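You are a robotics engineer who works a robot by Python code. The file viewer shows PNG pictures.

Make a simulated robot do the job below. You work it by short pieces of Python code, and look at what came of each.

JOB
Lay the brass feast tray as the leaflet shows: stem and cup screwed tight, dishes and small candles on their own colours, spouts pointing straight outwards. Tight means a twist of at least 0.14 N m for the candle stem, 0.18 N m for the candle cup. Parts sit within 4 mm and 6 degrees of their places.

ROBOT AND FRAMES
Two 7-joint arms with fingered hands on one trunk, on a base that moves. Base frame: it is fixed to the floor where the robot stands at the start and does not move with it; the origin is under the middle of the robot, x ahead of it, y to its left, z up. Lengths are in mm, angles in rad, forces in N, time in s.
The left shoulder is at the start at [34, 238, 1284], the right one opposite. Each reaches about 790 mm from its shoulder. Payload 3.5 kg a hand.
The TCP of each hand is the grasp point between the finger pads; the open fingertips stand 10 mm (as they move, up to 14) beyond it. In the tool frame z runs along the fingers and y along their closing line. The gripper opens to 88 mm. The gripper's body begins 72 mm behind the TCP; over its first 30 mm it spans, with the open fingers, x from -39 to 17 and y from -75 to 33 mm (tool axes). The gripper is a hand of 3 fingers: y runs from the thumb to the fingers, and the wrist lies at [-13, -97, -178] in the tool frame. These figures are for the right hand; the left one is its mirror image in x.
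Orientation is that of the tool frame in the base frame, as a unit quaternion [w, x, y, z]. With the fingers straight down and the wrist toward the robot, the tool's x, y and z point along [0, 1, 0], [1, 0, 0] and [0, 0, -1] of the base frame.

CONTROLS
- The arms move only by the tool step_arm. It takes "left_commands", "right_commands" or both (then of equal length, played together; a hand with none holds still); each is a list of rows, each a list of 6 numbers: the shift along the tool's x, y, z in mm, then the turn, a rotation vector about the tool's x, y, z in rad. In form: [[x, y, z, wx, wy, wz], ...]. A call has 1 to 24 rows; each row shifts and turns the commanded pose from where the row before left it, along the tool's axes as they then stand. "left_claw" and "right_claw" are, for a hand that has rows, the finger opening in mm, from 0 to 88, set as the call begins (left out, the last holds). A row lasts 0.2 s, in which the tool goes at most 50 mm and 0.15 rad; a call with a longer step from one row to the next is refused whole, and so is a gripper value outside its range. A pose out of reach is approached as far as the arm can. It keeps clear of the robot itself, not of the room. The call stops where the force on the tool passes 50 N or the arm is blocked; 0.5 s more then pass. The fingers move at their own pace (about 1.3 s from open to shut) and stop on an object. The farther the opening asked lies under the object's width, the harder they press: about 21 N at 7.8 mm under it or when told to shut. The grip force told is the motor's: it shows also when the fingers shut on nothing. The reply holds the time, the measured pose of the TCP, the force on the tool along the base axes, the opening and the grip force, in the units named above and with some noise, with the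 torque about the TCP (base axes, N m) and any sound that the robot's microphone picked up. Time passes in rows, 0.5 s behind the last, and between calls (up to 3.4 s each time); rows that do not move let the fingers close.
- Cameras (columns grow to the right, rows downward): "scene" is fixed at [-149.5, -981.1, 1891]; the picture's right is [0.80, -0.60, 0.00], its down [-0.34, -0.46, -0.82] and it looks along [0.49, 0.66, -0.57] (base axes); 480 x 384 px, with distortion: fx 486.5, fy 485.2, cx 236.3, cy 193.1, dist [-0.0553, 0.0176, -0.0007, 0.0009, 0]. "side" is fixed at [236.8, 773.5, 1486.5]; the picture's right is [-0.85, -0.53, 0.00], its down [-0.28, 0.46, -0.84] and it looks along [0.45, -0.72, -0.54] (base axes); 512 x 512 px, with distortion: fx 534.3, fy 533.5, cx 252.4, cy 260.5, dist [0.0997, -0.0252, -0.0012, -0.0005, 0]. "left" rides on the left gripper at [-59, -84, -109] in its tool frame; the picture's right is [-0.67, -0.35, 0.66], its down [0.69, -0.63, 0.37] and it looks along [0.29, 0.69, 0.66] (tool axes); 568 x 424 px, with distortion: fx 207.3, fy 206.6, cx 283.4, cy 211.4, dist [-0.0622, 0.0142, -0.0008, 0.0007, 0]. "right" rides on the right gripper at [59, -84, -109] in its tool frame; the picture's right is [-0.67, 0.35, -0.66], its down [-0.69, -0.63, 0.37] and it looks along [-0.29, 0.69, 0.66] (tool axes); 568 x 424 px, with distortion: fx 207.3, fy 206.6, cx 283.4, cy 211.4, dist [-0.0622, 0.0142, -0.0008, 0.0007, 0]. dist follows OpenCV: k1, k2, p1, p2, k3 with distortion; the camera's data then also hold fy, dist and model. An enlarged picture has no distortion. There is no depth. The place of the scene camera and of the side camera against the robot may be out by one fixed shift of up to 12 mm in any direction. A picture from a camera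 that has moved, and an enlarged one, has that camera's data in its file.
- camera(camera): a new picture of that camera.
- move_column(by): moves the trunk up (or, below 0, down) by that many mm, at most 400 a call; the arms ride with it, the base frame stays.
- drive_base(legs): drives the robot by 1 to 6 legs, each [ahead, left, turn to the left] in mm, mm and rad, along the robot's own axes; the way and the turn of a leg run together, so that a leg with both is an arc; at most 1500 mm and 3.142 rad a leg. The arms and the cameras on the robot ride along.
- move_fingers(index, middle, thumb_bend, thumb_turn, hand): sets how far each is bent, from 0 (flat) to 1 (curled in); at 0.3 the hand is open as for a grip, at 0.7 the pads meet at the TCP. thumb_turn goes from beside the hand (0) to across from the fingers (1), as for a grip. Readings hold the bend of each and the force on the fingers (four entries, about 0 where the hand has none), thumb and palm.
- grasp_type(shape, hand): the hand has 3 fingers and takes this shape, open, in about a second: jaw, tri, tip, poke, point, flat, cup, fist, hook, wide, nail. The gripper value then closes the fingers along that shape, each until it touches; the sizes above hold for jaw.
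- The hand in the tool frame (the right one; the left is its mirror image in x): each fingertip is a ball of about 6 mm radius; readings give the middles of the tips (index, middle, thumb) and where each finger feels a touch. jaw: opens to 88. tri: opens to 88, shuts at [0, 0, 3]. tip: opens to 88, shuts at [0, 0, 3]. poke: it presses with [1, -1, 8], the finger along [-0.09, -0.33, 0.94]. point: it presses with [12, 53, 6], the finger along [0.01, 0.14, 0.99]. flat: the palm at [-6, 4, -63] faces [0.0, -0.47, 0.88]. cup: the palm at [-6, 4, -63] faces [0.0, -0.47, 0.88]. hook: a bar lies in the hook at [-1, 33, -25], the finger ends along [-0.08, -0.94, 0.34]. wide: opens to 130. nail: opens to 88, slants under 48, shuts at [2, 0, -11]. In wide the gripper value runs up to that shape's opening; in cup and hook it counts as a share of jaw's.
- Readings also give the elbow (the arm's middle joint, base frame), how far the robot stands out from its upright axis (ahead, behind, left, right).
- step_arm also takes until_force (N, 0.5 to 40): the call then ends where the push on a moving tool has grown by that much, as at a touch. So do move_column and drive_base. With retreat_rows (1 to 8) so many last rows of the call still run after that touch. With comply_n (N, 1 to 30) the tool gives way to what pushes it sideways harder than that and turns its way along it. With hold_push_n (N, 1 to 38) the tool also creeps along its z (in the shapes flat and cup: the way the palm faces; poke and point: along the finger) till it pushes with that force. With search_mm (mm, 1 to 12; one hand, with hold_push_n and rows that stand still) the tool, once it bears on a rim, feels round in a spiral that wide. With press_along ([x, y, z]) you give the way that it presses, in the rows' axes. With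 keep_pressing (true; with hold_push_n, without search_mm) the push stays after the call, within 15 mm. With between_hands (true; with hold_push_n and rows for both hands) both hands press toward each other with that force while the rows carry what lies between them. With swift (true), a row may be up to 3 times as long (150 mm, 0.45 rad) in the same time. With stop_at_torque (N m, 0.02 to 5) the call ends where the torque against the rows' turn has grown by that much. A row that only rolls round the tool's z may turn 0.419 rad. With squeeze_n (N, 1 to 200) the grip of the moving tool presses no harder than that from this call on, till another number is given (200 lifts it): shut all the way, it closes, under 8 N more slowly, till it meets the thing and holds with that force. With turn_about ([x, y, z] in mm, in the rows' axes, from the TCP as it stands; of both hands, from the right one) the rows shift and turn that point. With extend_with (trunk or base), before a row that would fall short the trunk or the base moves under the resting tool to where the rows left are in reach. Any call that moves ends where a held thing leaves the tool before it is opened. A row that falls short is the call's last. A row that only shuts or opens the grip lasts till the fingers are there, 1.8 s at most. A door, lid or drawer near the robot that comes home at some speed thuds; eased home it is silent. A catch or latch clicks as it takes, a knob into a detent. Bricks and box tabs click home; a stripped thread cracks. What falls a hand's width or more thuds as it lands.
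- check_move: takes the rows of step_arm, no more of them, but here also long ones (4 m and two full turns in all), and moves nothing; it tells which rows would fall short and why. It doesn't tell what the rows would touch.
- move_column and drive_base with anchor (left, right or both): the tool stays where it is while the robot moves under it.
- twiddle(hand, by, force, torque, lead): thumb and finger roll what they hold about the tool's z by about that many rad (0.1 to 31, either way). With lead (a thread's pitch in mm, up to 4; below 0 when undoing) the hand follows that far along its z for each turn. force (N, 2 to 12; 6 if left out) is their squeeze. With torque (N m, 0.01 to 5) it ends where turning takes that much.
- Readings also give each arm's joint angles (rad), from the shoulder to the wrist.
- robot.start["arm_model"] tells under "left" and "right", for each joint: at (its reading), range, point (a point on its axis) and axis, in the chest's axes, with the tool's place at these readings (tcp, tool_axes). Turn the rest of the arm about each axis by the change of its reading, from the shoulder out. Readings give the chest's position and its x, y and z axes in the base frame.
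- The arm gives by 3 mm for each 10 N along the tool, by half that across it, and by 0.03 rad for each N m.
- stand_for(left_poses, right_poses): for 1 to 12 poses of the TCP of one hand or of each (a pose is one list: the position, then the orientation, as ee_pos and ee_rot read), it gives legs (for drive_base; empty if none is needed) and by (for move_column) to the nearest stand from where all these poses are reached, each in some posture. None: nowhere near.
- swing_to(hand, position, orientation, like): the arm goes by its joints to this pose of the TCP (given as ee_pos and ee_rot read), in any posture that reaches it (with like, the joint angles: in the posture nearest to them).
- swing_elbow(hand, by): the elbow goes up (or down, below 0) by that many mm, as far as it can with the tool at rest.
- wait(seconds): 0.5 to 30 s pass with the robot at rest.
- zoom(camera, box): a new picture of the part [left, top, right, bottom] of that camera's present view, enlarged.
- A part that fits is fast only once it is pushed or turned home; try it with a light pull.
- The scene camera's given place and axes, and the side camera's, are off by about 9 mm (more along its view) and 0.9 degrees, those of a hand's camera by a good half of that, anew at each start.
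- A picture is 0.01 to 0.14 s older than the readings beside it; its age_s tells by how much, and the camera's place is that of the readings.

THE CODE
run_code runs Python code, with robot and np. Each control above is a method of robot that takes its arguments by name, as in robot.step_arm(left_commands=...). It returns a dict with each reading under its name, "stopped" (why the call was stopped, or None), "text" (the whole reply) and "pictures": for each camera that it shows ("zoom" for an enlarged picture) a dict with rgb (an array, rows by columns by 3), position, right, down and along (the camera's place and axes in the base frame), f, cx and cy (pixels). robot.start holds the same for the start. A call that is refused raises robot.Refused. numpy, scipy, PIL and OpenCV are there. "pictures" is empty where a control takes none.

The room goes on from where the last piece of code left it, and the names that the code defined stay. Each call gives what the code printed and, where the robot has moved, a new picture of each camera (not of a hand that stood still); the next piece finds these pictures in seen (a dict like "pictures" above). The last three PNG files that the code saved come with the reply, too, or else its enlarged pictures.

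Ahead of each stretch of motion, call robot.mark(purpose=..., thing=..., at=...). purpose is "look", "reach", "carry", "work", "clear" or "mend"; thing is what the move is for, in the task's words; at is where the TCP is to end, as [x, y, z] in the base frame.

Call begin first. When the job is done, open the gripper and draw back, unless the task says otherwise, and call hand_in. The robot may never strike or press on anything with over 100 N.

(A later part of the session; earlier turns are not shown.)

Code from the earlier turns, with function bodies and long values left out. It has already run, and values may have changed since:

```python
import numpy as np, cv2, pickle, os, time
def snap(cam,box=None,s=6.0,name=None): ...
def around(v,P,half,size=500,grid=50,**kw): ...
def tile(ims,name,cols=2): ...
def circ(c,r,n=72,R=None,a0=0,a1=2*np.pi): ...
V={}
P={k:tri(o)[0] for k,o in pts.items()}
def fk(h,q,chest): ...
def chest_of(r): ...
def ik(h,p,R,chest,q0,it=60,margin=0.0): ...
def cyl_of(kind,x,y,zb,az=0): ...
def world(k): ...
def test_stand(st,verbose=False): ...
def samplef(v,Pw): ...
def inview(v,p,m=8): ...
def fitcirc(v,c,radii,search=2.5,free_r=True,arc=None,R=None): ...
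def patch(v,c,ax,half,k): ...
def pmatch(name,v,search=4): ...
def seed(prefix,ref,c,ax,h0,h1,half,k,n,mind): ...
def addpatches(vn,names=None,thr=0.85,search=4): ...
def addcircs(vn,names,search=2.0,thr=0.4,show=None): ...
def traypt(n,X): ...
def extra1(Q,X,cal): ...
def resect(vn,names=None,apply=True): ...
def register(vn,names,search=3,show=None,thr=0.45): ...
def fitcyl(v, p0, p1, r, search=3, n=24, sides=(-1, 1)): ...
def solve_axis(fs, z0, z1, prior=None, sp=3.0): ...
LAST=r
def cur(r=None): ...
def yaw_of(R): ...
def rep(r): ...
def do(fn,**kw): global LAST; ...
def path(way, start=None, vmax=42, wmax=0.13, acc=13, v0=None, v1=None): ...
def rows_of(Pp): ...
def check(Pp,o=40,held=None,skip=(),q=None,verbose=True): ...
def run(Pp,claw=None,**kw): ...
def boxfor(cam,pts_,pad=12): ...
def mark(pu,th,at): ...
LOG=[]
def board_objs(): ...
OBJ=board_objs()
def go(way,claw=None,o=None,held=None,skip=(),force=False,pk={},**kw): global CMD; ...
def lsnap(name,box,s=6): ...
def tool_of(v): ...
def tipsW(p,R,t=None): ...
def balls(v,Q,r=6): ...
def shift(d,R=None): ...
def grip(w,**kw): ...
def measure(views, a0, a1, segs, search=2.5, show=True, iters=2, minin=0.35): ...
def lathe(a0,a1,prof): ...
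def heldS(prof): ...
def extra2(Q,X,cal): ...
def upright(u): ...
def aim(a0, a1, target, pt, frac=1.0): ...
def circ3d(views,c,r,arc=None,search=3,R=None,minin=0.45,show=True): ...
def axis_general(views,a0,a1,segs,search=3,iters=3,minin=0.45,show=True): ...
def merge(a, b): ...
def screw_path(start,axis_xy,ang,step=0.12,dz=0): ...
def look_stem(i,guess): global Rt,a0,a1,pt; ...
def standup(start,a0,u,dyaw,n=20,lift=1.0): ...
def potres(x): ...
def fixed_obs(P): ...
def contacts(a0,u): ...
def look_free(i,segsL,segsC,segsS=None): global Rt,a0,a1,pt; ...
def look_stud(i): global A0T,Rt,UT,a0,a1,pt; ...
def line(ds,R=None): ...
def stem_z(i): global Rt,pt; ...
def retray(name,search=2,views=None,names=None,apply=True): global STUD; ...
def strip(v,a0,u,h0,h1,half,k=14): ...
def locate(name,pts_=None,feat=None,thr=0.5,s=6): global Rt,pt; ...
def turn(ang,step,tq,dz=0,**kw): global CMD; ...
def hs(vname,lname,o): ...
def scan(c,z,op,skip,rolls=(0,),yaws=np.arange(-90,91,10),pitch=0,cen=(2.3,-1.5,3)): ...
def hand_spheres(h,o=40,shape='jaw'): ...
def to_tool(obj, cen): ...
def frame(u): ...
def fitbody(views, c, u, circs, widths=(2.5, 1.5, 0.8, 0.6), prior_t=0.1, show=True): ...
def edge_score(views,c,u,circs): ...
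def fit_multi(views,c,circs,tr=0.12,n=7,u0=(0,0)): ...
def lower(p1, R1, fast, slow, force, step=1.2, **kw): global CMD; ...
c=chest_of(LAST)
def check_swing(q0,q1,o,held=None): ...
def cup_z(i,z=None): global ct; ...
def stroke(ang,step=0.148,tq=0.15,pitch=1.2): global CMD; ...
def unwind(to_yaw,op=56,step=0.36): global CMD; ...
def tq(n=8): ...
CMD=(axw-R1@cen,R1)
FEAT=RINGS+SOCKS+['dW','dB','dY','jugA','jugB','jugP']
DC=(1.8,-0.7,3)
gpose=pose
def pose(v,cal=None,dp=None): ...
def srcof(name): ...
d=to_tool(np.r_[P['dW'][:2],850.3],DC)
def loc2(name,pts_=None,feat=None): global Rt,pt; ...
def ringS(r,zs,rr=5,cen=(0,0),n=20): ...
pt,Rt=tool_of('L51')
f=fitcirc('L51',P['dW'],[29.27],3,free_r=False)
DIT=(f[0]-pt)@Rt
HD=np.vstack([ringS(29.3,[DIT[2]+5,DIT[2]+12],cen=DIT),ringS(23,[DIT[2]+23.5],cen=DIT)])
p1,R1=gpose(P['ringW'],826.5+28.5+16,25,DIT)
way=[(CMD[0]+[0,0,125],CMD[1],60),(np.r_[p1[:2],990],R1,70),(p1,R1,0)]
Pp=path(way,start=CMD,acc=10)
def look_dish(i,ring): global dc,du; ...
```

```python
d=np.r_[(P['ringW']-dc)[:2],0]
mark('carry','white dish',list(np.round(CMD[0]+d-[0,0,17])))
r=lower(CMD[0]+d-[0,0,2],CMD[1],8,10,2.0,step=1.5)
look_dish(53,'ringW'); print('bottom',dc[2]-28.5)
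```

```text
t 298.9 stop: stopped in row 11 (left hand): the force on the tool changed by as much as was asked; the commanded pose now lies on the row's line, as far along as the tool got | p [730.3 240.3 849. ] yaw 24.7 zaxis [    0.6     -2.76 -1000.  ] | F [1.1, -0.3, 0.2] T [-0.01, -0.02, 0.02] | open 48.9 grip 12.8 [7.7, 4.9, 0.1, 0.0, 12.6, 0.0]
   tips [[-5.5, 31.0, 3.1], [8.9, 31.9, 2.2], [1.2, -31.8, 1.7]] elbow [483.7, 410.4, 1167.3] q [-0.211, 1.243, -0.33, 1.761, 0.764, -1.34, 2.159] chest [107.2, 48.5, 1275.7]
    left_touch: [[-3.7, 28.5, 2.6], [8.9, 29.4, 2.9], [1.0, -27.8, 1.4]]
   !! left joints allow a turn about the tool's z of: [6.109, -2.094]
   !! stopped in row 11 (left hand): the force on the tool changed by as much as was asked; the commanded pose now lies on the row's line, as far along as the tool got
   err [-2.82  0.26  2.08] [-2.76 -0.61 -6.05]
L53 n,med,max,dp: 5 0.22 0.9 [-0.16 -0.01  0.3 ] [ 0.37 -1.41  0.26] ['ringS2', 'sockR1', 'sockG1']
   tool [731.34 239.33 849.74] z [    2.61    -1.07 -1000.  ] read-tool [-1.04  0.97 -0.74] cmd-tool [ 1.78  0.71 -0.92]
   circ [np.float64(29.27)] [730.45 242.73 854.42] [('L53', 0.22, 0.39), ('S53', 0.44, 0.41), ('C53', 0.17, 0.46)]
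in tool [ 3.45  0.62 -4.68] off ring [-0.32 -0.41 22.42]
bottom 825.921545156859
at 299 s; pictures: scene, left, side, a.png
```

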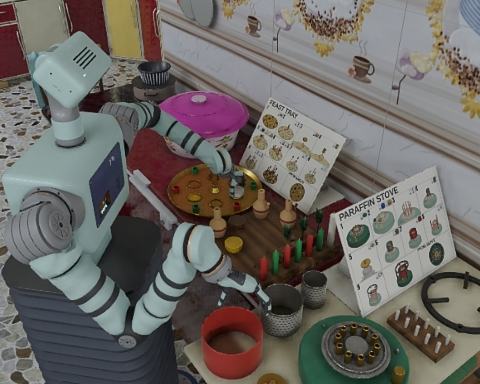

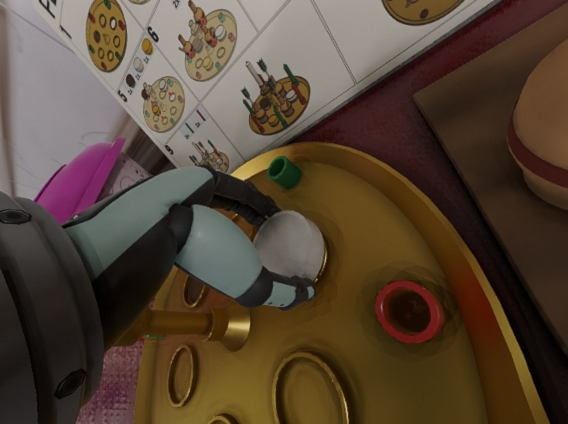

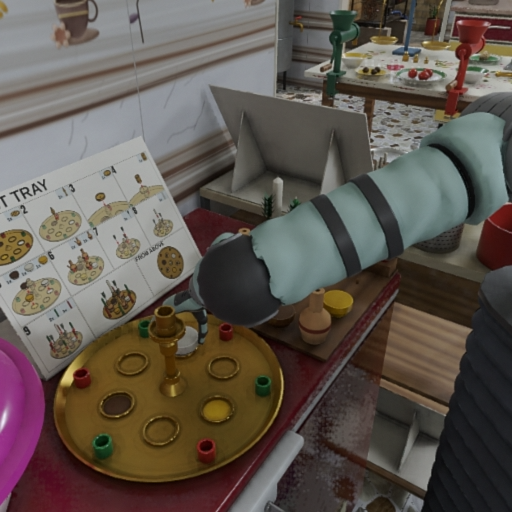

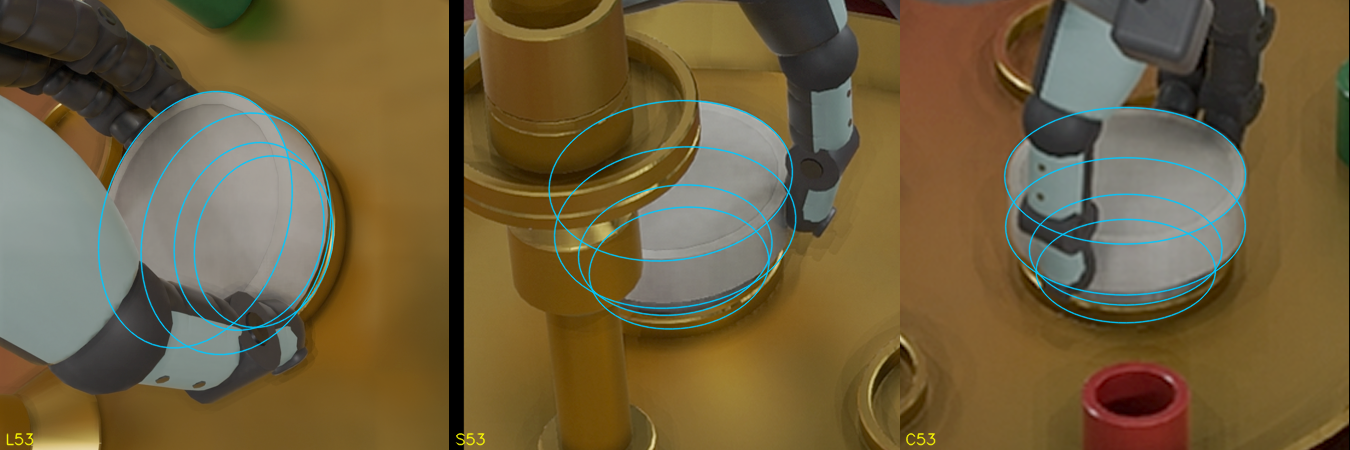

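```python
def placed(name,kind,ring,az=0,zb=826.4):
    OBJ[name]=cyl_of(kind,P[ring][0],P[ring][1],zb,az)
mark('clear','white dish',list(np.round(CMD[0]+[0,0,40])))
r=grip(72); placed('dW','dish','ringW')
p1,R1=gpose(P['dY'],880,12,DC)
way=[(CMD[0]+[0,0,120],CMD[1],60),(np.r_[p1[:2],975],R1,70),(p1,R1,0)]
mark('reach','yellow dish',list(np.round(p1)))
r=go(way,claw=80,skip=('dW',))
FEAT.remove('ringW')
loc2('L54',pts_=[P['dY']])
f=fitcirc('L54',P['dY'],[29.27],3,free_r=False); print(f,'dish in tool',(f[0]-pt)@Rt)
snap('scene',boxfor('scene',[P['ringW']+[0,0,22]],pad=20),name='C54'); snap('side',boxfor('side',[P['ringW']+[0,0,22]],pad=28),name='S54')
c=circ3d(['C54','S54'],P['ringW']+[0,0,22.4],[29.27],minin=0.25); print('white dish off ring',c-P['ringW'])
tile([around('L54',P['dY'],70,size=450,grid=0,curves=[circ(f[0],29.3)])]+[around(v,c,50,size=450,grid=0,curves=[circ(c,29.3)]) for v in('C54','S54')],'a',3)
```

```text
t 300.2 stop: None | p [730.2 240.4 849.2] yaw 24.7 zaxis [    0.6     -2.76 -1000.  ] | F [0.4, -0.2, 0.1] T [-0.02, 0.03, 0.0] | open 71.5 grip 0.1 [0.1, 0.1, 0.1, 0.0, 0.1, 0.1]
   tips [[-4.4, 41.9, 3.0], [9.3, 42.2, 3.3], [0.6, -41.8, 1.7]] elbow [483.7, 410.4, 1167.3] q [-0.211, 1.244, -0.33, 1.761, 0.764, -1.34, 2.159] chest [107.1, 48.5, 1275.8]
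    left_mean force: [0.01, -0.27, -0.07]
   !! left joints allow a turn about the tool's z of: [6.109, -2.094]
rows 15 ik False {'hand': (14.6, 'sockG1', 'row0', 36), 'arm': (67.5, 'cup', 'row0', 1), 'held': (999,)} end elbow [ 503.7   272.31 1062.77] q [ 0.27  0.8  -0.82  2.16  1.03 -2.44  2.84]
NOT RUN
L54 n,med,max,dp: 5 0.22 0.9 [-0.18  0.01  0.28] [ 0.68 -1.65  0.23] ['ringS2', 'sockR1', 'sockG1']
   tool [731.27 239.49 849.94] z [    3.02    -0.64 -1000.  ] read-tool [-1.07  0.91 -0.74] cmd-tool [ 1.85  0.55 -1.12]
Traceback (most recent call last):
  File "code111", line 11, in <module>
    f=fitcirc('L54',P['dY'],[29.27],3,free_r=False); print(f,'dish in tool',(f[0]-pt)@Rt)
                                                                             ~^^^
TypeError: 'NoneType' object is not subscriptable
at 300 s; pictures: scene, left, side, 1535_zoom.png, 1536_zoom.png, 1537_zoom.png
```

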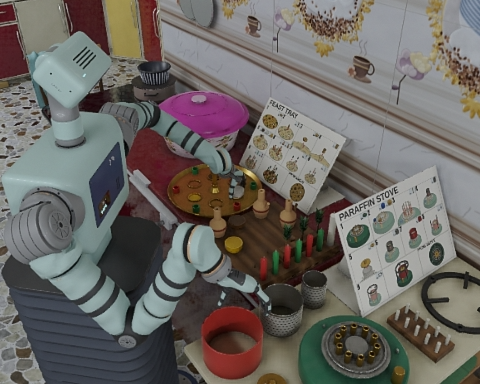

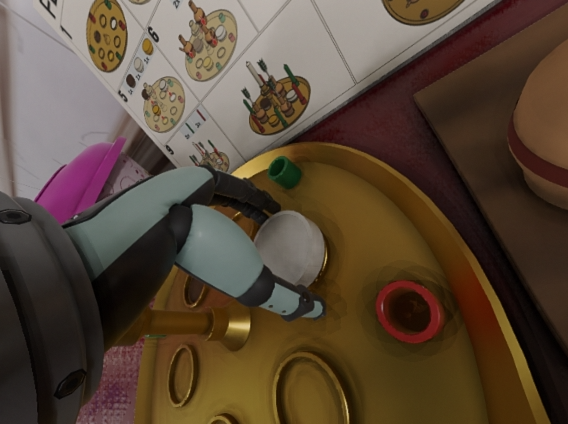

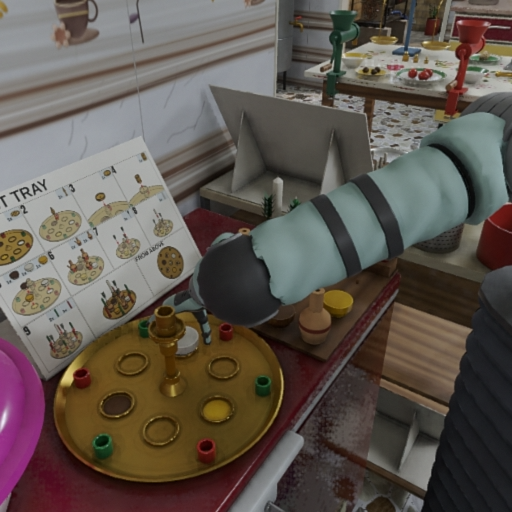

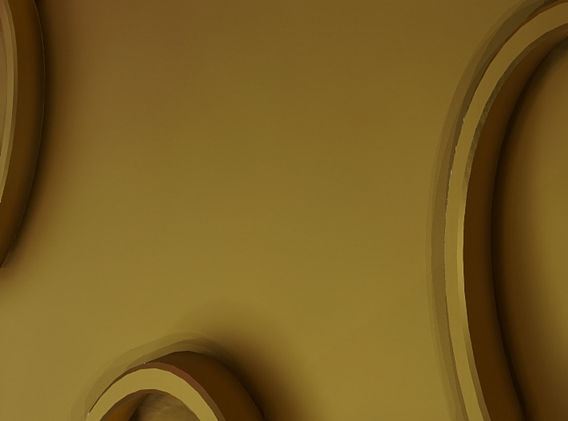

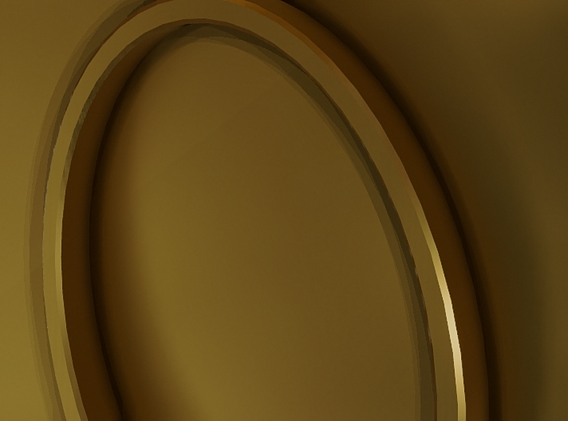

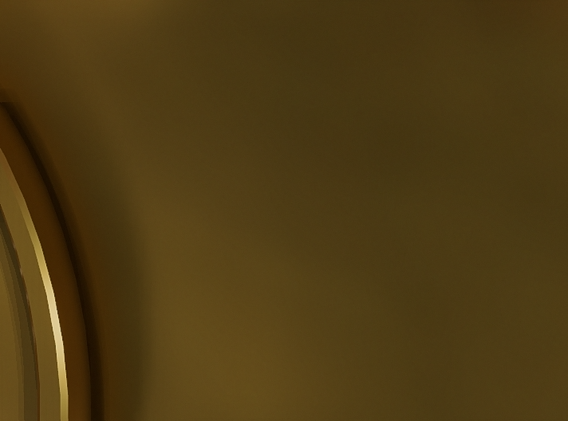

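```python
def go(way,claw=None,o=None,held=None,skip=(),force=False,pk={},**kw):
    global CMD
    Pp=path(way,start=CMD,**pk); ok,w,q=check(Pp,o or claw or LAST['left_opening'],held,skip)
    if not force and (not ok or min(a[0] for a in w.values())<0): raise RuntimeError('NOT RUN')
    r=run(Pp,claw,**kw)
    CMD=Pp[-1] if not r['stopped'] else cur()
    if r['stopped'] and 'until_force' not in kw: raise RuntimeError('STOPPED')
    return r
p1,R1=gpose(P['dY'],880,-25,DC)
way=[(CMD[0]+[0,0,120],CMD[1],60),(np.r_[p1[:2],975],R1,70),(p1,R1,0)]
mark('reach','yellow dish',list(np.round(p1)))
r=go(way,claw=80,skip=('dW',))
loc2('L54',pts_=[P['dY']])
f=fitcirc('L54',P['dY'],[29.27],3,free_r=False); print(f,'dish in tool',(f[0]-pt)@Rt)
snap('scene',boxfor('scene',[P['ringW']+[0,0,22]],pad=20),name='C54'); snap('side',boxfor('side',[P['ringW']+[0,0,22]],pad=28),name='S54')
c=circ3d(['C54','S54'],P['ringW']+[0,0,22.4],[29.27],minin=0.25); print('white dish off ring',c-P['ringW'])
tile([around('L54',P['dY'],70,size=450,grid=0,curves=[circ(f[0],29.3)])]+[around(v,c,50,size=450,grid=0,curves=[circ(c,29.3)]) for v in('C54','S54')],'a',3)
```

```text
rows 15 ik True {'hand': (14.6, 'sockG1', 'row0', 36), 'arm': (67.5, 'cup', 'row0', 1), 'held': (999,)} end elbow [ 506.42  331.4  1099.12] q [ 0.14  1.   -0.78  2.25  0.6  -1.67  1.93]
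t 303.6 stop: None | p [545.1  -3.4 883.4] yaw -25.0 zaxis [   3.99    4.91 -999.98] | F [1.6, 0.3, -0.5] T [0.0, -0.01, -0.01] | open 79.0 grip 0.0 [0.0, 0.1, 0.1, 0.0, 0.0, 0.0]
   tips [[-4.8, 45.6, 2.9], [9.4, 45.8, 2.4], [0.3, -47.0, 1.3]] elbow [508.1, 330.8, 1098.9] q [0.145, 0.997, -0.787, 2.265, 0.6, -1.693, 1.948] chest [106.1, 49.1, 1274.6]
   !! left joints allow a turn about the tool's z of: [1.222, -1.396]
   err [-1.9  -0.72  0.4 ] [ 4.91 -3.99 -0.08]
L54 n,med,max,dp: 7 1.27 863.0 [-0.89 -0.06 -0.01] [1.17 0.13 0.62] ['sockR2', 'sockR1', 'dB', 'dY', 'jugP']
   tool [544.53  -3.58 883.27] z [   3.87    7.32 -999.97] read-tool [0.57 0.18 0.13] cmd-tool [ 2.47  0.9  -0.27]
(array([546.63,  -0.72, 858.49]), array([29.27]), np.float64(0.45555555555555555)) dish in tool [ 3.27  0.69 24.81]
   circ [np.float64(29.27)] [730.9  242.73 854.48] [('C54', 0.05, 0.88), ('S54', 0.01, 0.54)]
white dish off ring [ 0.13 -0.41 22.48]
at 304 s; pictures: scene, left, side, a.png
```

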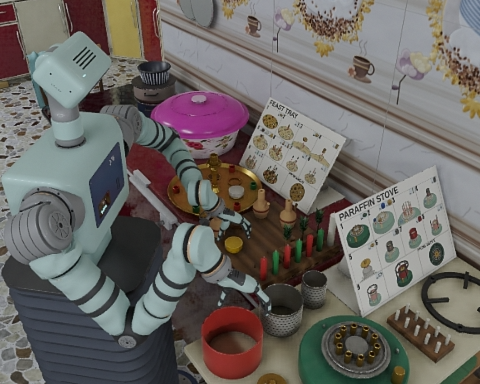

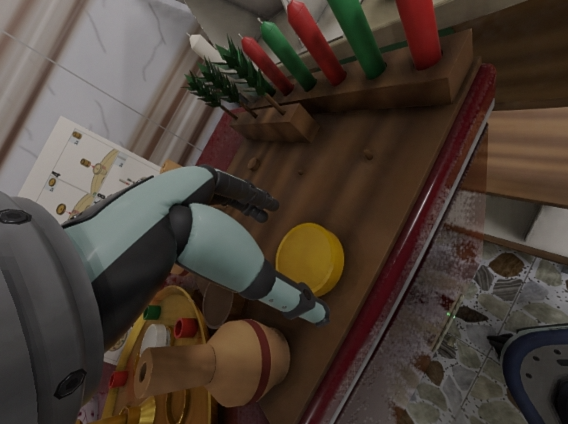

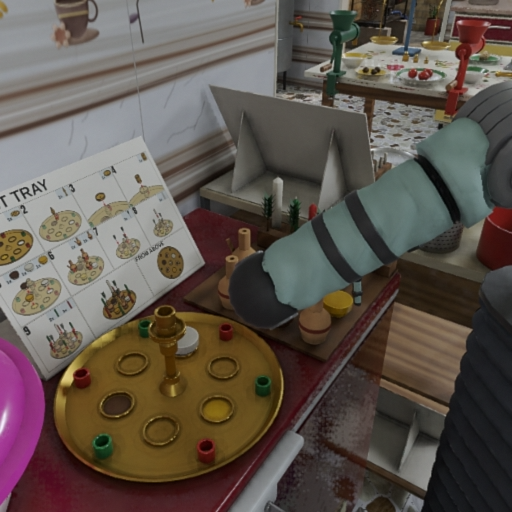

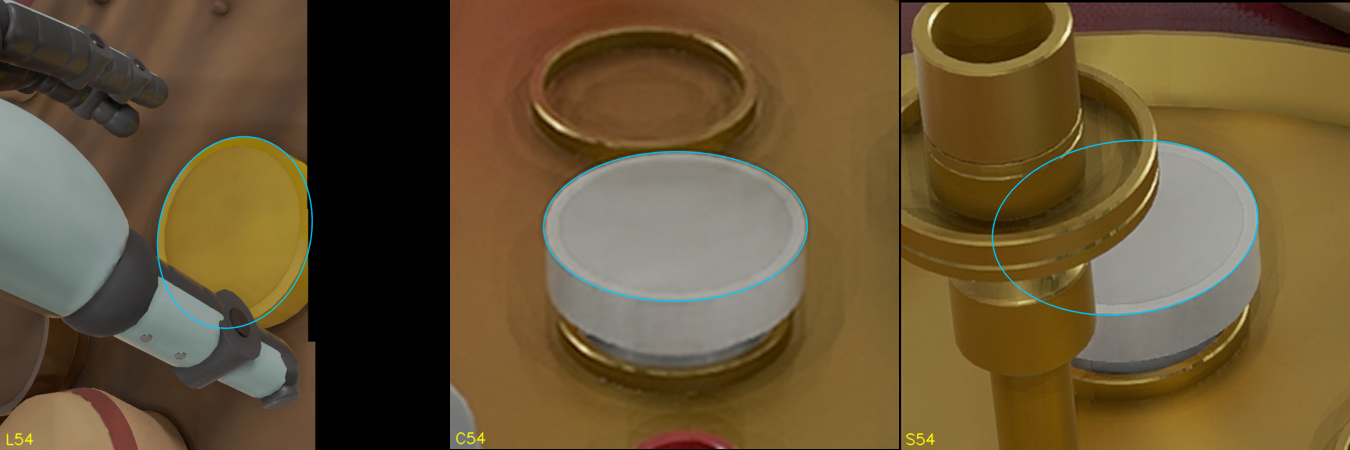

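```python
def take_dish(name,c,i,label):
    global DIT,HD
    d=to_tool(np.r_[c[:2],850.3],DC); print(d)
    mark('reach',label,list(np.round(CMD[0]+d)))
    go([shift(d)+(0,)],skip=(name,),pk=dict(acc=9))
    r=grip(0,squeeze_n=13)
    ff=r['left_finger forces']
    if min(ff[0],ff[1],ff[4])<1.5: raise RuntimeError('grip')
    v=lsnap('L%d'%i,boxfor('left',[c],pad=55)); p_,R_=tool_of(v)
    f=fitcirc(v,p_+R_@np.array([2.3,0,p_[2]-858.5]),[29.27],3,free_r=False); DIT=(f[0]-p_)@R_; print('dish in tool',DIT,f[2])
    HD=np.vstack([ringS(29.3,[DIT[2]+5,DIT[2]+12],cen=DIT),ringS(23,[DIT[2]+23.5],cen=DIT)])
    OBJ.pop(name); FEAT.remove(name)
take_dish('dY',f[0],55,'yellow dish')
p1,R1=gpose(P['ringY'],826.5+28+15,-35,DIT)
way=[(CMD[0]+[0,0,122],CMD[1],55),(np.r_[p1[:2],975],R1,80),(p1,R1,0)]
mark('carry','yellow dish',list(np.round(p1-[0,0,15])))
r=go(way,held=HD,pk=dict(acc=10))
look_dish(56,'ringY')
```

```text
[  1.97   0.9  -29.98]
rows 4 ik True {'hand': (38.2, 'jugP', 'row4', 92), 'arm': (76.5, 'jugP', 'row4', 1), 'held': (999,)} end elbow [ 501.8   329.17 1091.84] q [ 0.14  0.98 -0.83  2.16  0.51 -1.57  1.92]
t 304.7 stop: None | p [548.5  -3.  853.4] yaw -24.9 zaxis [   6.28    8.75 -999.94] | F [0.5, -0.6, -0.1] T [-0.01, 0.0, 0.01] | open 79.0 grip 0.0 [0.1, 0.0, 0.1, 0.0, 0.0, 0.0]
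   tips [[-4.8, 45.6, 2.9], [9.4, 45.8, 2.4], [0.3, -47.0, 1.3]] elbow [498.6, 330.0, 1091.4] q [0.131, 0.969, -0.827, 2.175, 0.503, -1.59, 1.923] chest [106.0, 49.1, 1274.7]
   !! left joints allow a turn about the tool's z of: [5.76, -1.571]
   err [-0.46 -1.22  0.38] [ 8.75 -6.28  1.6 ]
t 306.5 stop: None | p [546.5  -2.4 853.2] yaw -24.9 zaxis [   6.28    8.75 -999.94] | F [-0.2, 0.8, 0.5] T [0.01, 0.02, -0.01] | open 50.5 grip 13.3 [7.4, 4.1, 0.1, 0.1, 11.3, 0.0]
   tips [[-4.2, 30.9, 3.6], [9.8, 32.5, 3.8], [-0.7, -33.0, 2.0]] elbow [497.7, 327.6, 1091.8] q [0.131, 0.967, -0.829, 2.173, 0.501, -1.59, 1.923] chest [106.1, 49.1, 1274.7]
    left_mean force: [-0.08, -0.29, -0.19]
    left_touch: [[-5.7, 27.4, 2.5], [9.4, 28.3, 2.7], [1.4, -28.8, 1.9]]
   !! left joints allow a turn about the tool's z of: [5.76, -1.571]
dish in tool [ 1.94 -0.17 -5.84] 0.37777777777777777
rows 17 ik False {'hand': (13.6, 'pan', 'row14', 49), 'arm': (76.5, 'jugP', 'row0', 1), 'held': (9.9, 'rings', 'row17', 41)} end elbow [ 298.2   491.23 1185.52] q [-0.97  0.88  0.34  1.92  1.28 -0.52 -0.03]
Traceback (most recent call last):
  File "code113", line 17, in <module>
    r=go(way,held=HD,pk=dict(acc=10))
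  File "code112", line 4, in go
    if not force and (not ok or min(a[0] for a in w.values())<0): raise RuntimeError('NOT RUN')
                                                                  ^^^^^^^^^^^^^^^^^^^^^^^^^^^^^
RuntimeError: NOT RUN
at 307 s; pictures: scene, left, side, 1561_zoom.png, 1562_zoom.png, 1563_zoom.png
```

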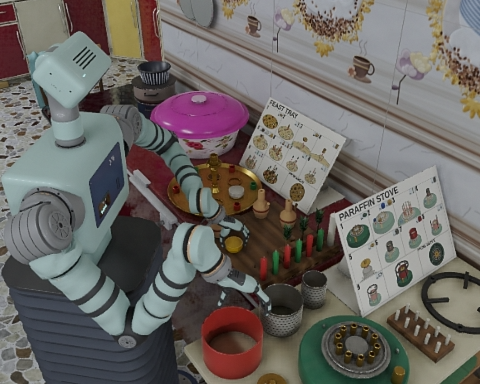

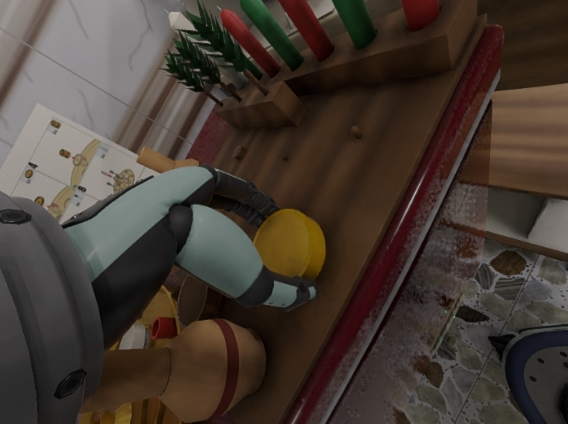

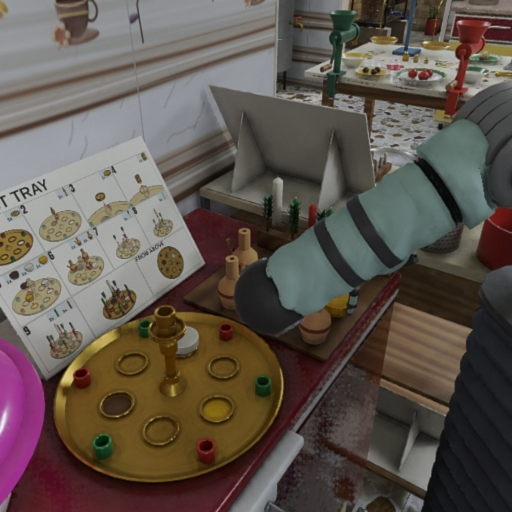

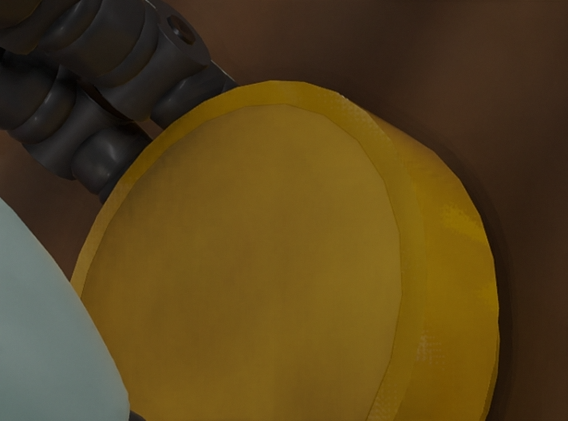

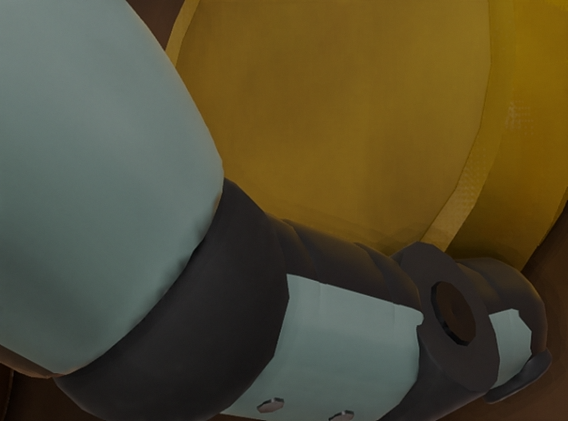

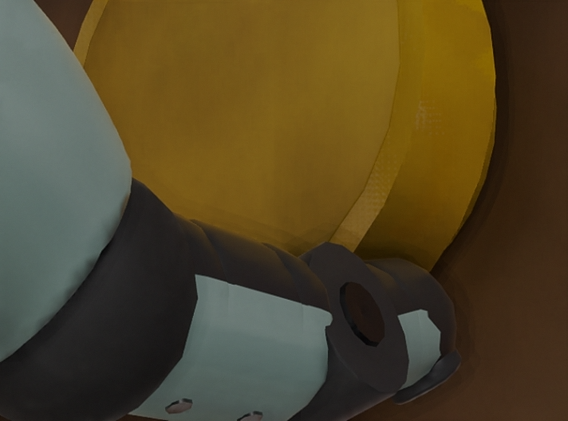

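```python
print(np.round(robot.start['arm_model']['left']['range'],2))
def trace(Pp):
    c=chest_of(LAST); q=np.array(LAST['left_joint angles'])
    for p,R in Pp:
        q,ok=ik('left',p,R,c,q); print(np.round(p),round(yaw_of(R)),ok,q,np.round(fk('left',q,c)[2][3]))
def cm(Pp):
    rows=[list(map(float,x)) for x in rows_of(Pp)]
    t=robot.check_move(left_commands=rows[:24])['text']; print(t.split('\nleft fingertips')[0][:600])
Pp=path(way,start=CMD,acc=10); trace(Pp); cm(Pp)
for yy in (-20,0,15):
    p1,R1=gpose(P['ringY'],826.5+28+15,yy,DIT)
    way=[(CMD[0]+[0,0,122],CMD[1],55),(np.r_[p1[:2],975],R1,80),(p1,R1,0)]
    Pp=path(way,start=CMD,acc=10); check(Pp,56,HD); cm(Pp)
```

```text
[[-1.15  2.97]
 [-0.4   2.57]
 [-2.57  2.57]
 [ 0.03  2.51]
 [-2.86  2.86]
 [-2.86  2.86]
 [-3.    3.  ]]
[549.  -2. 853.] -25 True [ 0.14  0.98 -0.83  2.16  0.51 -1.57  1.91] [ 501.  329. 1091.]
[549.  -2. 861.] -25 True [ 0.14  0.98 -0.81  2.19  0.53 -1.59  1.92] [ 502.  330. 1093.]
[549.  -2. 877.] -25 True [ 0.14  1.   -0.79  2.24  0.59 -1.64  1.93] [ 506.  332. 1099.]
[549.  -2. 903.] -25 True [ 0.15  1.03 -0.74  2.31  0.68 -1.72  1.94] [ 512.  333. 1107.]
[549.  -0. 938.] -25 True [ 0.17  1.07 -0.67  2.39  0.81 -1.83  1.97] [ 520.  335. 1119.]
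[553.  23. 969.] -26 True [ 0.13  1.21 -0.57  2.49  0.91 -1.8   1.98] [ 526.  358. 1155.]
[558.  62. 975.] -27 False [-0.25  0.67  0.    2.51  0.91 -1.91  1.34] [ 391.  366. 1041.]
[564. 102. 975.] -28 False [-0.45  1.17  0.    2.51  0.86 -1.46  1.51] [ 441.  442. 1167.]
[570. 142. 975.] -29 True [-0.72  1.2   0.2   2.51  0.82 -1.24  1.38] [ 410.  471. 1204.]
[576. 182. 975.] -31 True [-0.95  1.19  0.37  2.46  0.82 -1.01  1.2 ] [ 379.  489. 1236.]
[581. 221. 975.] -32 True [-1.14  1.17  0.51  2.39  0.85 -0.79  1.  ] [ 354.  500. 1266.]
[587. 261. 974.] -33 True [-1.14  0.99  0.59  2.31  1.13 -0.78  0.57] [ 307.  504. 1242.]
[592. 297. 959.] -34 True [-1.15  0.94  0.6   2.19  1.29 -0.7   0.27] [ 291.  504. 1237.]
[595. 316. 930.] -35 True [-1.12  0.93  0.52  2.09  1.33 -0.61  0.11] [ 292.  503. 1229.]
[596. 321. 903.] -35 True [-1.07  0.92  0.44  2.02  1.32 -0.57  0.04] [ 295.  499. 1213.]
[596. 321. 882.] -35 True [-1.02  0.9   0.39  1.97  1.29 -0.55  0.01] [ 297.  495. 1198.]
[596. 321. 869.] -35 True [-0.99  0.89  0.35  1.93  1.28 -0.53 -0.01] [ 298.  493. 1189.]
[596. 321. 864.] -35 True [-0.97  0.88  0.34  1.92  1.28 -0.52 -0.03] [ 298.  491. 1186.]
left hand would fall short: row 6, 7, 8, 9, 10 (row 6: joint 4 at its end (1 is at the shoulder); short by 27.0 mm and 0.017 rad; another posture of the arm reaches the last pose; with extend_with the robot looks for a place from which the rows are in reach)
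rows 17 ik False {'hand': (7.3, 'pan', 'row14', 50), 'arm': (76.5, 'jugP', 'row0', 1), 'held': (9.9, 'rings', 'row17', 44)} end elbow [ 289.05  488.88 1178.3 ] q [-0.97  0.84  0.32  2.    0.81 -0.6   0.63]
left hand would fall short: row 6, 7, 8, 9, 10 (row 6: joint 4 at its end (1 is at the shoulder); short by 27.0 mm and 0.0 rad; another posture of the arm reaches the last pose; with extend_with the robot looks for a place from which the rows are in reach)
rows 17 ik False {'hand': (8.0, 'pan', 'row13', 50), 'arm': (76.5, 'jugP', 'row0', 1), 'held': (9.9, 'rings', 'row17', 44)} end elbow [ 304.07  489.66 1181.75] q [-0.95  0.9   0.23  2.08  0.46 -0.86  1.4 ]
left hand would fall short: row 6, 7, 8, 9 (row 6: joint 4 at its end (1 is at the shoulder); short by 27.0 mm and 0.035 rad; another posture of the arm reaches the last pose; with extend_with the robot looks for a place from which the rows are in reach)
rows 17 ik False {'hand': (10.8, 'pan', 'row14', 29), 'arm': (76.5, 'jugP', 'row0', 1), 'held': (10.0, 'rings', 'row17', 47)} end elbow [ 346.06  490.31 1200.9 ] q [-0.92  1.06  0.1   2.12  0.43 -1.12  1.96]
left hand would fall short: row 6, 7, 8 (row 6: joint 4 at its end (1 is at the shoulder); short by 27.0 mm and 0.052 rad; another posture of the arm reaches the last pose; with extend_with the robot looks for a place from which the rows are in reach)
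at 307 s; pictures: scene, side
```

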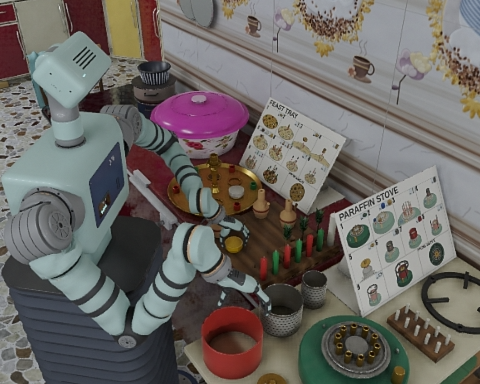

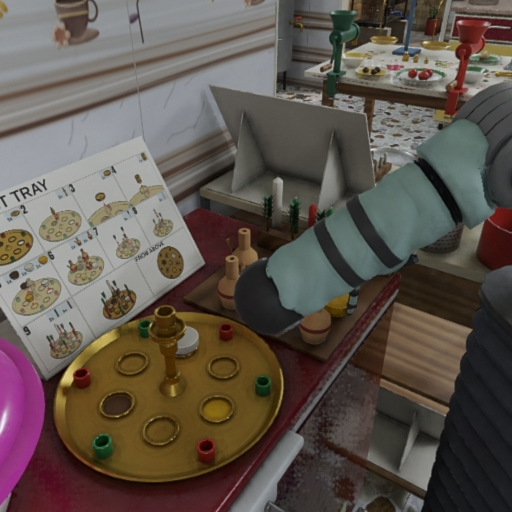

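```python
for yy in (-30,):
    p1,R1=gpose(P['ringY'],826.5+28+15,yy,DIT)
    way=[(CMD[0]+[0,0,55],CMD[1],35),([635,50,912],None,45),([635,150,912],None,50),(np.r_[p1[:2],908],R1,(60,35)),(p1,R1,0)]
    Pp=path(way,start=CMD,acc=10); check(Pp,56,HD); cm(Pp); trace(Pp)
```

```text
rows 15 ik False {'hand': (13.4, 'pan', 'row12', 48), 'arm': (76.5, 'jugP', 'row0', 1), 'held': (10.0, 'rings', 'row15', 44)} end elbow [ 477.84  437.01 1320.11] q [-0.93  1.73 -0.4   1.95 -0.84 -0.56  2.84]
every row is in reach
[549.  -2. 853.] -25 True [ 0.14  0.98 -0.83  2.16  0.51 -1.57  1.91] [ 501.  329. 1091.]
[549.  -2. 861.] -25 True [ 0.14  0.98 -0.81  2.19  0.53 -1.59  1.92] [ 502.  330. 1094.]
[549.  -2. 878.] -25 True [ 0.14  1.   -0.78  2.24  0.59 -1.64  1.93] [ 506.  332. 1099.]
[558.   4. 902.] -25 True [ 0.15  1.06 -0.73  2.29  0.67 -1.66  1.92] [ 515.  339. 1115.]
[588.  22. 910.] -26 True [ 0.14  1.18 -0.69  2.27  0.7  -1.51  1.86] [ 524.  355. 1147.]
[620.  47. 911.] -26 True [ 0.1   1.31 -0.65  2.21  0.7  -1.31  1.78] [ 527.  373. 1181.]
[634.  84. 912.] -27 True [-0.01  1.44 -0.6   2.2   0.64 -1.11  1.74] [ 522.  394. 1219.]
[634. 125. 912.] -27 True [-0.17  1.58 -0.55  2.21  0.52 -0.93  1.79] [ 513.  410. 1258.]
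[630. 166. 911.] -28 True [-0.38  1.7  -0.47  2.2   0.33 -0.76  1.93] [ 505.  417. 1296.]
[622. 206. 911.] -28 True [-0.66  1.81 -0.34  2.19  0.02 -0.65  2.21] [ 503.  412. 1331.]
[613. 246. 910.] -29 True [-0.97  1.98 -0.25  2.15 -0.41 -0.67  2.73] [ 517.  385. 1363.]
[605. 281. 908.] -29 True [-0.91  2.03 -0.45  2.12 -0.65 -0.73  3.  ] [ 520.  377. 1370.]
[599. 307. 899.] -30 False [ 0.39  1.96 -1.81  2.1  -0.85 -0.68  3.  ] [ 505.  400. 1361.]
[596. 320. 883.] -30 True [-1.01  1.87 -0.38  2.   -0.84 -0.66  3.  ] [ 497.  414. 1345.]
[596. 321. 869.] -30 True [-0.96  1.77 -0.38  1.96 -0.84 -0.58  2.89] [ 482.  432. 1328.]
[596. 321. 864.] -30 True [-0.93  1.73 -0.4   1.95 -0.84 -0.56  2.84] [ 478.  437. 1320.]
at 307 s; pictures: scene, side
```

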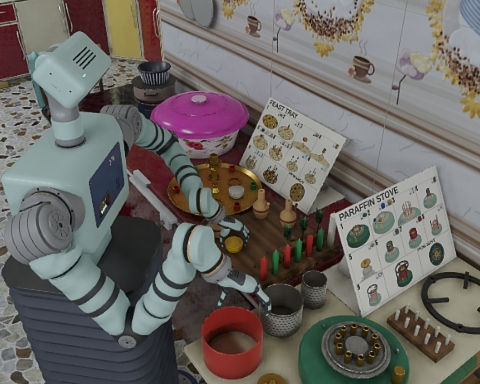

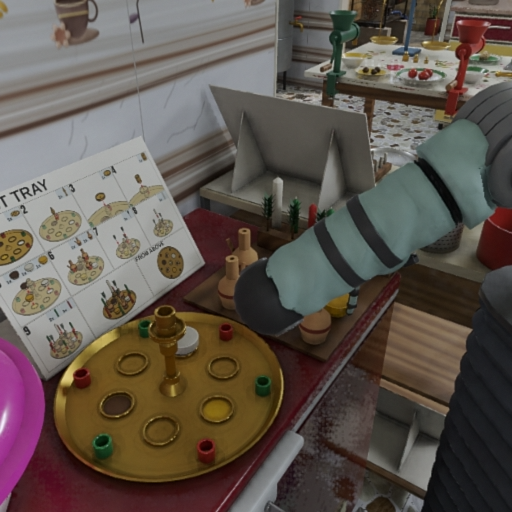

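```python
def trace(Pp,every=3):
    c=chest_of(LAST); q=np.array(LAST['left_joint angles'])
    for i,(p,R) in enumerate(Pp):
        q,ok=ik('left',p,R,c,q)
        if i%every==0 or i==len(Pp)-1 or not ok: print('  ',np.round(p),round(yaw_of(R)),ok,q,np.round(fk('left',q,c)[2][3]))
for yy in (10,25,40):
    p1,R1=gpose(P['ringY'],826.5+28+15,yy,DIT)
    way=[(CMD[0]+[0,0,55],CMD[1],35),([635,50,912],None,45),([635,150,912],None,50),(np.r_[p1[:2],908],R1,(60,35)),(p1,R1,0)]
    Pp=path(way,start=CMD,acc=10); check(Pp,56,HD); cm(Pp); trace(Pp)
print([ (l[0],l[2]['left_elbow']) for l in LOG[-14:]])
```

```text
rows 15 ik True {'hand': (5.7, 'pan', 'row11', 50), 'arm': (76.5, 'jugP', 'row0', 1), 'held': (9.9, 'rings', 'row15', 44)} end elbow [ 466.25  448.95 1294.17] q [-0.83  1.62 -0.35  2.12  0.18 -1.01  2.64]
every row is in reach
   [549.  -2. 853.] -25 True [ 0.14  0.98 -0.83  2.16  0.51 -1.57  1.91] [ 501.  329. 1091.]
   [558.   4. 902.] -24 True [ 0.15  1.05 -0.73  2.29  0.68 -1.69  1.94] [ 513.  338. 1112.]
   [634.  84. 912.] -12 True [-0.    1.32 -0.55  2.21  0.73 -1.43  1.98] [ 517.  387. 1185.]
   [623. 206. 911.] -1 True [-0.49  1.64 -0.37  2.27  0.52 -1.17  2.33] [ 494.  428. 1285.]
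   [600. 307. 899.] 9 True [-0.96  1.86 -0.27  2.21  0.19 -1.02  2.85] [ 499.  412. 1343.]
   [597. 321. 864.] 10 True [-0.83  1.62 -0.35  2.12  0.18 -1.01  2.64] [ 466.  449. 1294.]
rows 15 ik True {'hand': (5.9, 'pan', 'row11', 50), 'arm': (76.5, 'jugP', 'row0', 1), 'held': (9.9, 'rings', 'row15', 47)} end elbow [ 457.9   455.17 1272.96] q [-0.76  1.54 -0.31  2.14  0.46 -1.23  2.69]
every row is in reach
   [549.  -2. 853.] -25 True [ 0.14  0.98 -0.83  2.16  0.51 -1.57  1.91] [ 501.  329. 1091.]
   [558.   4. 902.] -24 True [ 0.15  1.05 -0.73  2.29  0.68 -1.7   1.95] [ 513.  337. 1111.]
   [634.  84. 912.] -7 True [ 0.    1.27 -0.53  2.21  0.77 -1.56  2.07] [ 514.  383. 1171.]
   [623. 206. 911.] 9 True [-0.44  1.54 -0.34  2.28  0.68 -1.39  2.42] [ 488.  432. 1258.]
   [601. 308. 899.] 23 True [-0.9   1.72 -0.19  2.23  0.52 -1.21  2.78] [ 481.  435. 1318.]
   [598. 321. 864.] 25 True [-0.76  1.54 -0.31  2.14  0.46 -1.23  2.69] [ 458.  455. 1273.]
rows 15 ik True {'hand': (11.2, 'pan', 'row11', 29), 'arm': (76.5, 'jugP', 'row0', 1), 'held': (10.0, 'rings', 'row15', 43)} end elbow [ 445.35  460.75 1243.13] q [-0.7   1.42 -0.25  2.13  0.72 -1.47  2.77]
every row is in reach
   [549.  -2. 853.] -25 True [ 0.14  0.98 -0.83  2.16  0.51 -1.57  1.91] [ 501.  329. 1091.]
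   [559.   4. 902.] -23 True [ 0.15  1.04 -0.72  2.29  0.68 -1.71  1.96] [ 512.  337. 1110.]
   [634.  81. 912.] -2 True [ 0.02  1.22 -0.52  2.21  0.82 -1.68  2.15] [ 512.  376. 1156.]
   [623. 204. 911.] 19 True [-0.39  1.43 -0.31  2.27  0.83 -1.63  2.52] [ 482.  433. 1225.]
   [601. 307. 899.] 38 True [-0.8   1.55 -0.13  2.23  0.79 -1.47  2.8 ] [ 460.  454. 1280.]
   [598. 321. 864.] 40 True [-0.7   1.42 -0.25  2.13  0.72 -1.47  2.77] [ 445.  461. 1243.]
[('step_arm', [522.6, 397.5, 1237.1]), ('wait', [524.6, 395.7, 1236.9]), ('step_arm', [523.5, 395.2, 1241.3]), ('wait', [523.5, 395.2, 1241.3]), ('step_arm', [523.9, 395.7, 1242.5]), ('step_arm', [540.6, 344.5, 1164.9]), ('step_arm', [533.2, 337.6, 1145.9]), ('step_arm', [533.2, 337.6, 1145.9]), ('step_arm', [489.3, 415.8, 1185.8]), ('step_arm', [483.7, 410.4, 1167.3]), ('step_arm', [483.7, 410.4, 1167.3]), ('step_arm', [508.1, 330.8, 1098.9]), ('step_arm', [498.6, 330.0, 1091.4]), ('step_arm', [497.7, 327.6, 1091.8])]
at 307 s; pictures: scene, side
```

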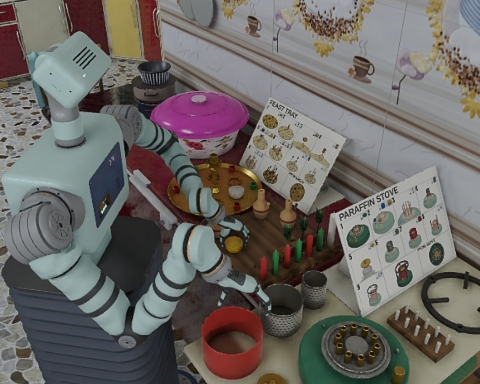

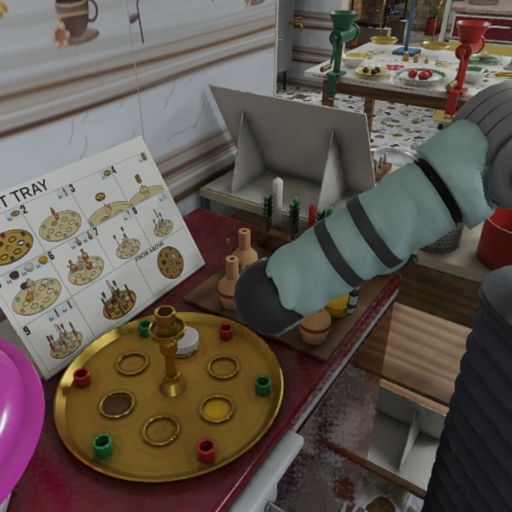

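```python
p1,R1=gpose(P['ringY'],826.5+28+15,25,DIT)
way=[(CMD[0]+[0,0,52],CMD[1],35),([632,50,905],None,45),([628,140,905],None,45),([592,240,900],None,45),(np.r_[p1[:2],895],R1,(45,28)),(p1,R1,0)]
Pp=path(way,start=CMD,acc=10); ok,w,q=check(Pp,56,HD); cm(Pp)
if ok and w['hand'][0]>14 and w['held'][0]>8:
    mark('carry','yellow dish',list(np.round(p1-[0,0,15])))
    r=go(way,held=HD,pk=dict(acc=10))
    look_dish(56,'ringY')
```

```text
rows 15 ik True {'hand': (16.3, 'pan', 'row12', 27), 'arm': (76.5, 'jugP', 'row0', 1), 'held': (9.9, 'rings', 'row15', 47)} end elbow [ 459.25  454.3  1273.84] q [-0.76  1.54 -0.32  2.14  0.46 -1.22  2.7 ]
every row is in reach
rows 15 ik True {'hand': (17.1, 'pan', 'row12', 27), 'arm': (76.5, 'jugP', 'row0', 1), 'held': (9.9, 'rings', 'row15', 47)} end elbow [ 459.25  454.3  1273.84] q [-0.76  1.54 -0.32  2.14  0.46 -1.22  2.7 ]
t 310.0 stop: None | p [596.9 321.2 863.4] yaw 24.9 zaxis [    2.76     0.61 -1000.  ] | F [-0.2, -0.2, -1.6] T [-0.01, 0.0, 0.02] | open 50.4 grip 13.0 [7.8, 4.6, 0.1, 0.0, 12.2, 0.1]
   tips [[-4.2, 30.9, 3.6], [9.9, 30.8, 3.1], [-0.7, -33.0, 2.0]] elbow [456.1, 452.9, 1270.6] q [-0.784, 1.536, -0.298, 2.152, 0.454, -1.236, 2.697] chest [107.1, 50.5, 1273.4]
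    left_touch: [[-4.7, 27.0, 3.1], [9.0, 27.2, 2.7], [0.8, -28.8, 2.3]]
   !! left joints allow a turn about the tool's z of: [1.047, -3.142]
   err [-0.87  0.11 -0.26] [ 0.61 -2.76 -1.6 ]
L56 n,med,max,dp: 10 0.36 0.6 [-0.5  -0.63  0.33] [-0.41  0.04 -1.38] ['ringP', 'ringB', 'ringS1', 'sockR3', 'sockG2', 'sockR1', 'sockG1']
   tool [596.24 320.68 863.6 ] z [    1.87     1.38 -1000.  ] read-tool [ 0.66  0.52 -0.2 ] cmd-tool [1.53 0.42 0.06]
   circ [np.float64(29.27)] [594.55 322.56 869.63] [('L56', 0.11, 0.36), ('S56', 0.09, 0.51), ('C56', 0.69, 0.36)]
in tool [ 2.42 -0.73 -6.03] off ring [-2.25 -0.22 37.63]
at 310 s; pictures: scene, left, side, a.png
```

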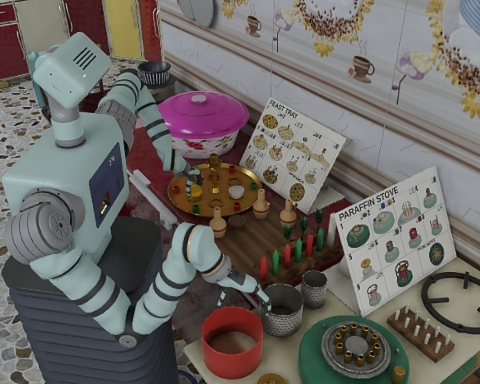

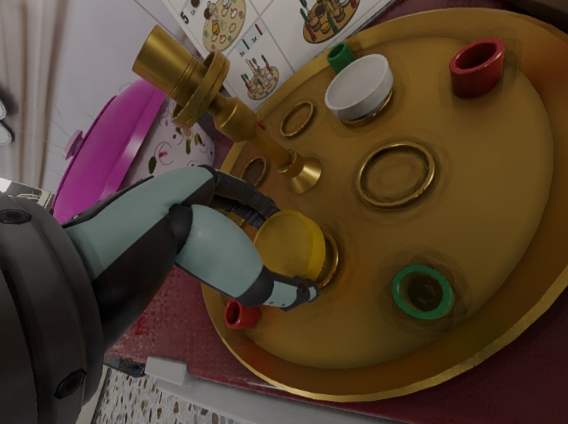

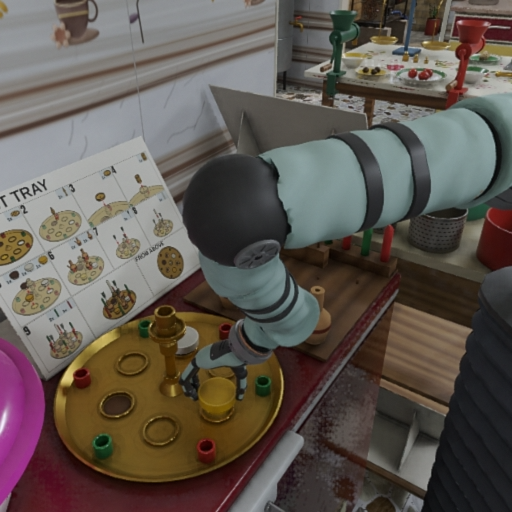

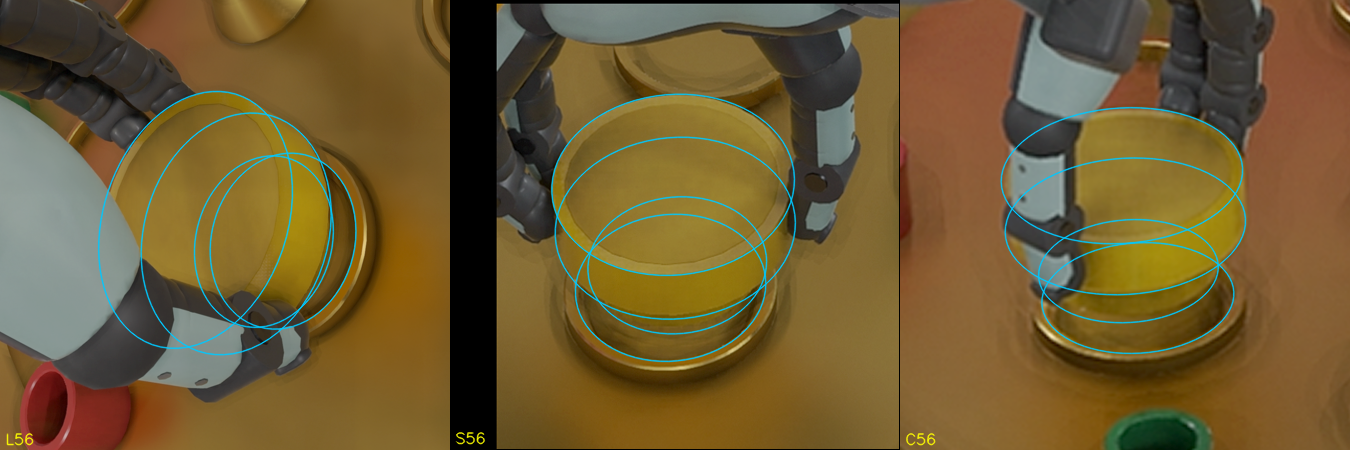

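```python
def set_dish(ring,i,label):
    d=np.r_[(P[ring]-dc)[:2],0]; h=dc[2]-854.45
    mark('carry',label,list(np.round(CMD[0]+d-[0,0,h])))
    r=lower(CMD[0]+d-[0,0,2],CMD[1],max(3,h-8),9,2.0,step=1.5)
    look_dish(i,ring); print('height error',dc[2]-854.45)
set_dish('ringY',57,'yellow dish')
```

```text
t 312.5 stop: stopped in row 10 (left hand): the force on the tool changed by as much as was asked; the commanded pose now lies on the row's line, as far along as the tool got | p [598.  321.3 849.1] yaw 24.9 zaxis [    2.76     0.61 -1000.  ] | F [0.3, -0.9, 0.1] T [-0.01, 0.03, -0.01] | open 50.4 grip 13.3 [7.9, 5.1, 0.0, 0.0, 12.4, 0.1]
   tips [[-4.2, 30.9, 3.6], [9.9, 30.8, 3.1], [0.9, -33.3, 1.7]] elbow [450.6, 458.3, 1256.7] q [-0.723, 1.487, -0.353, 2.108, 0.433, -1.227, 2.667] chest [107.0, 50.5, 1273.0]
    left_touch: [[-3.8, 27.1, 2.9], [8.5, 26.5, 3.2], [1.1, -29.3, 1.3]]
   !! left joints allow a turn about the tool's z of: [1.047, -3.142]
   !! stopped in row 10 (left hand): the force on the tool changed by as much as was asked; the commanded pose now lies on the row's line, as far along as the tool got
   err [-2.02 -0.01  3.62] [ 0.61 -2.76 -1.6 ]
L57 n,med,max,dp: 11 0.43 0.7 [-0.56  0.64  0.06] [ 0.75  0.06 -1.45] ['ringP', 'ringB', 'ringS1', 'sockR3', 'sockG2', 'sockR1', 'sockG1']
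   tool [597.97 321.41 848.84] z [    1.78     0.99 -1000.  ] read-tool [ 0.03 -0.11  0.26] cmd-tool [ 2.05 -0.09  0.51]
   circ [np.float64(29.27)] [596.27 323.55 854.88] [('L57', 0.09, 0.38), ('S57', 0.12, 0.4), ('C57', 0.21, 0.49)]
in tool [ 2.66 -0.63 -6.04] off ring [-0.53  0.77 22.88]
height error 0.434209505370859
at 313 s; pictures: scene, left, side, a.png
```

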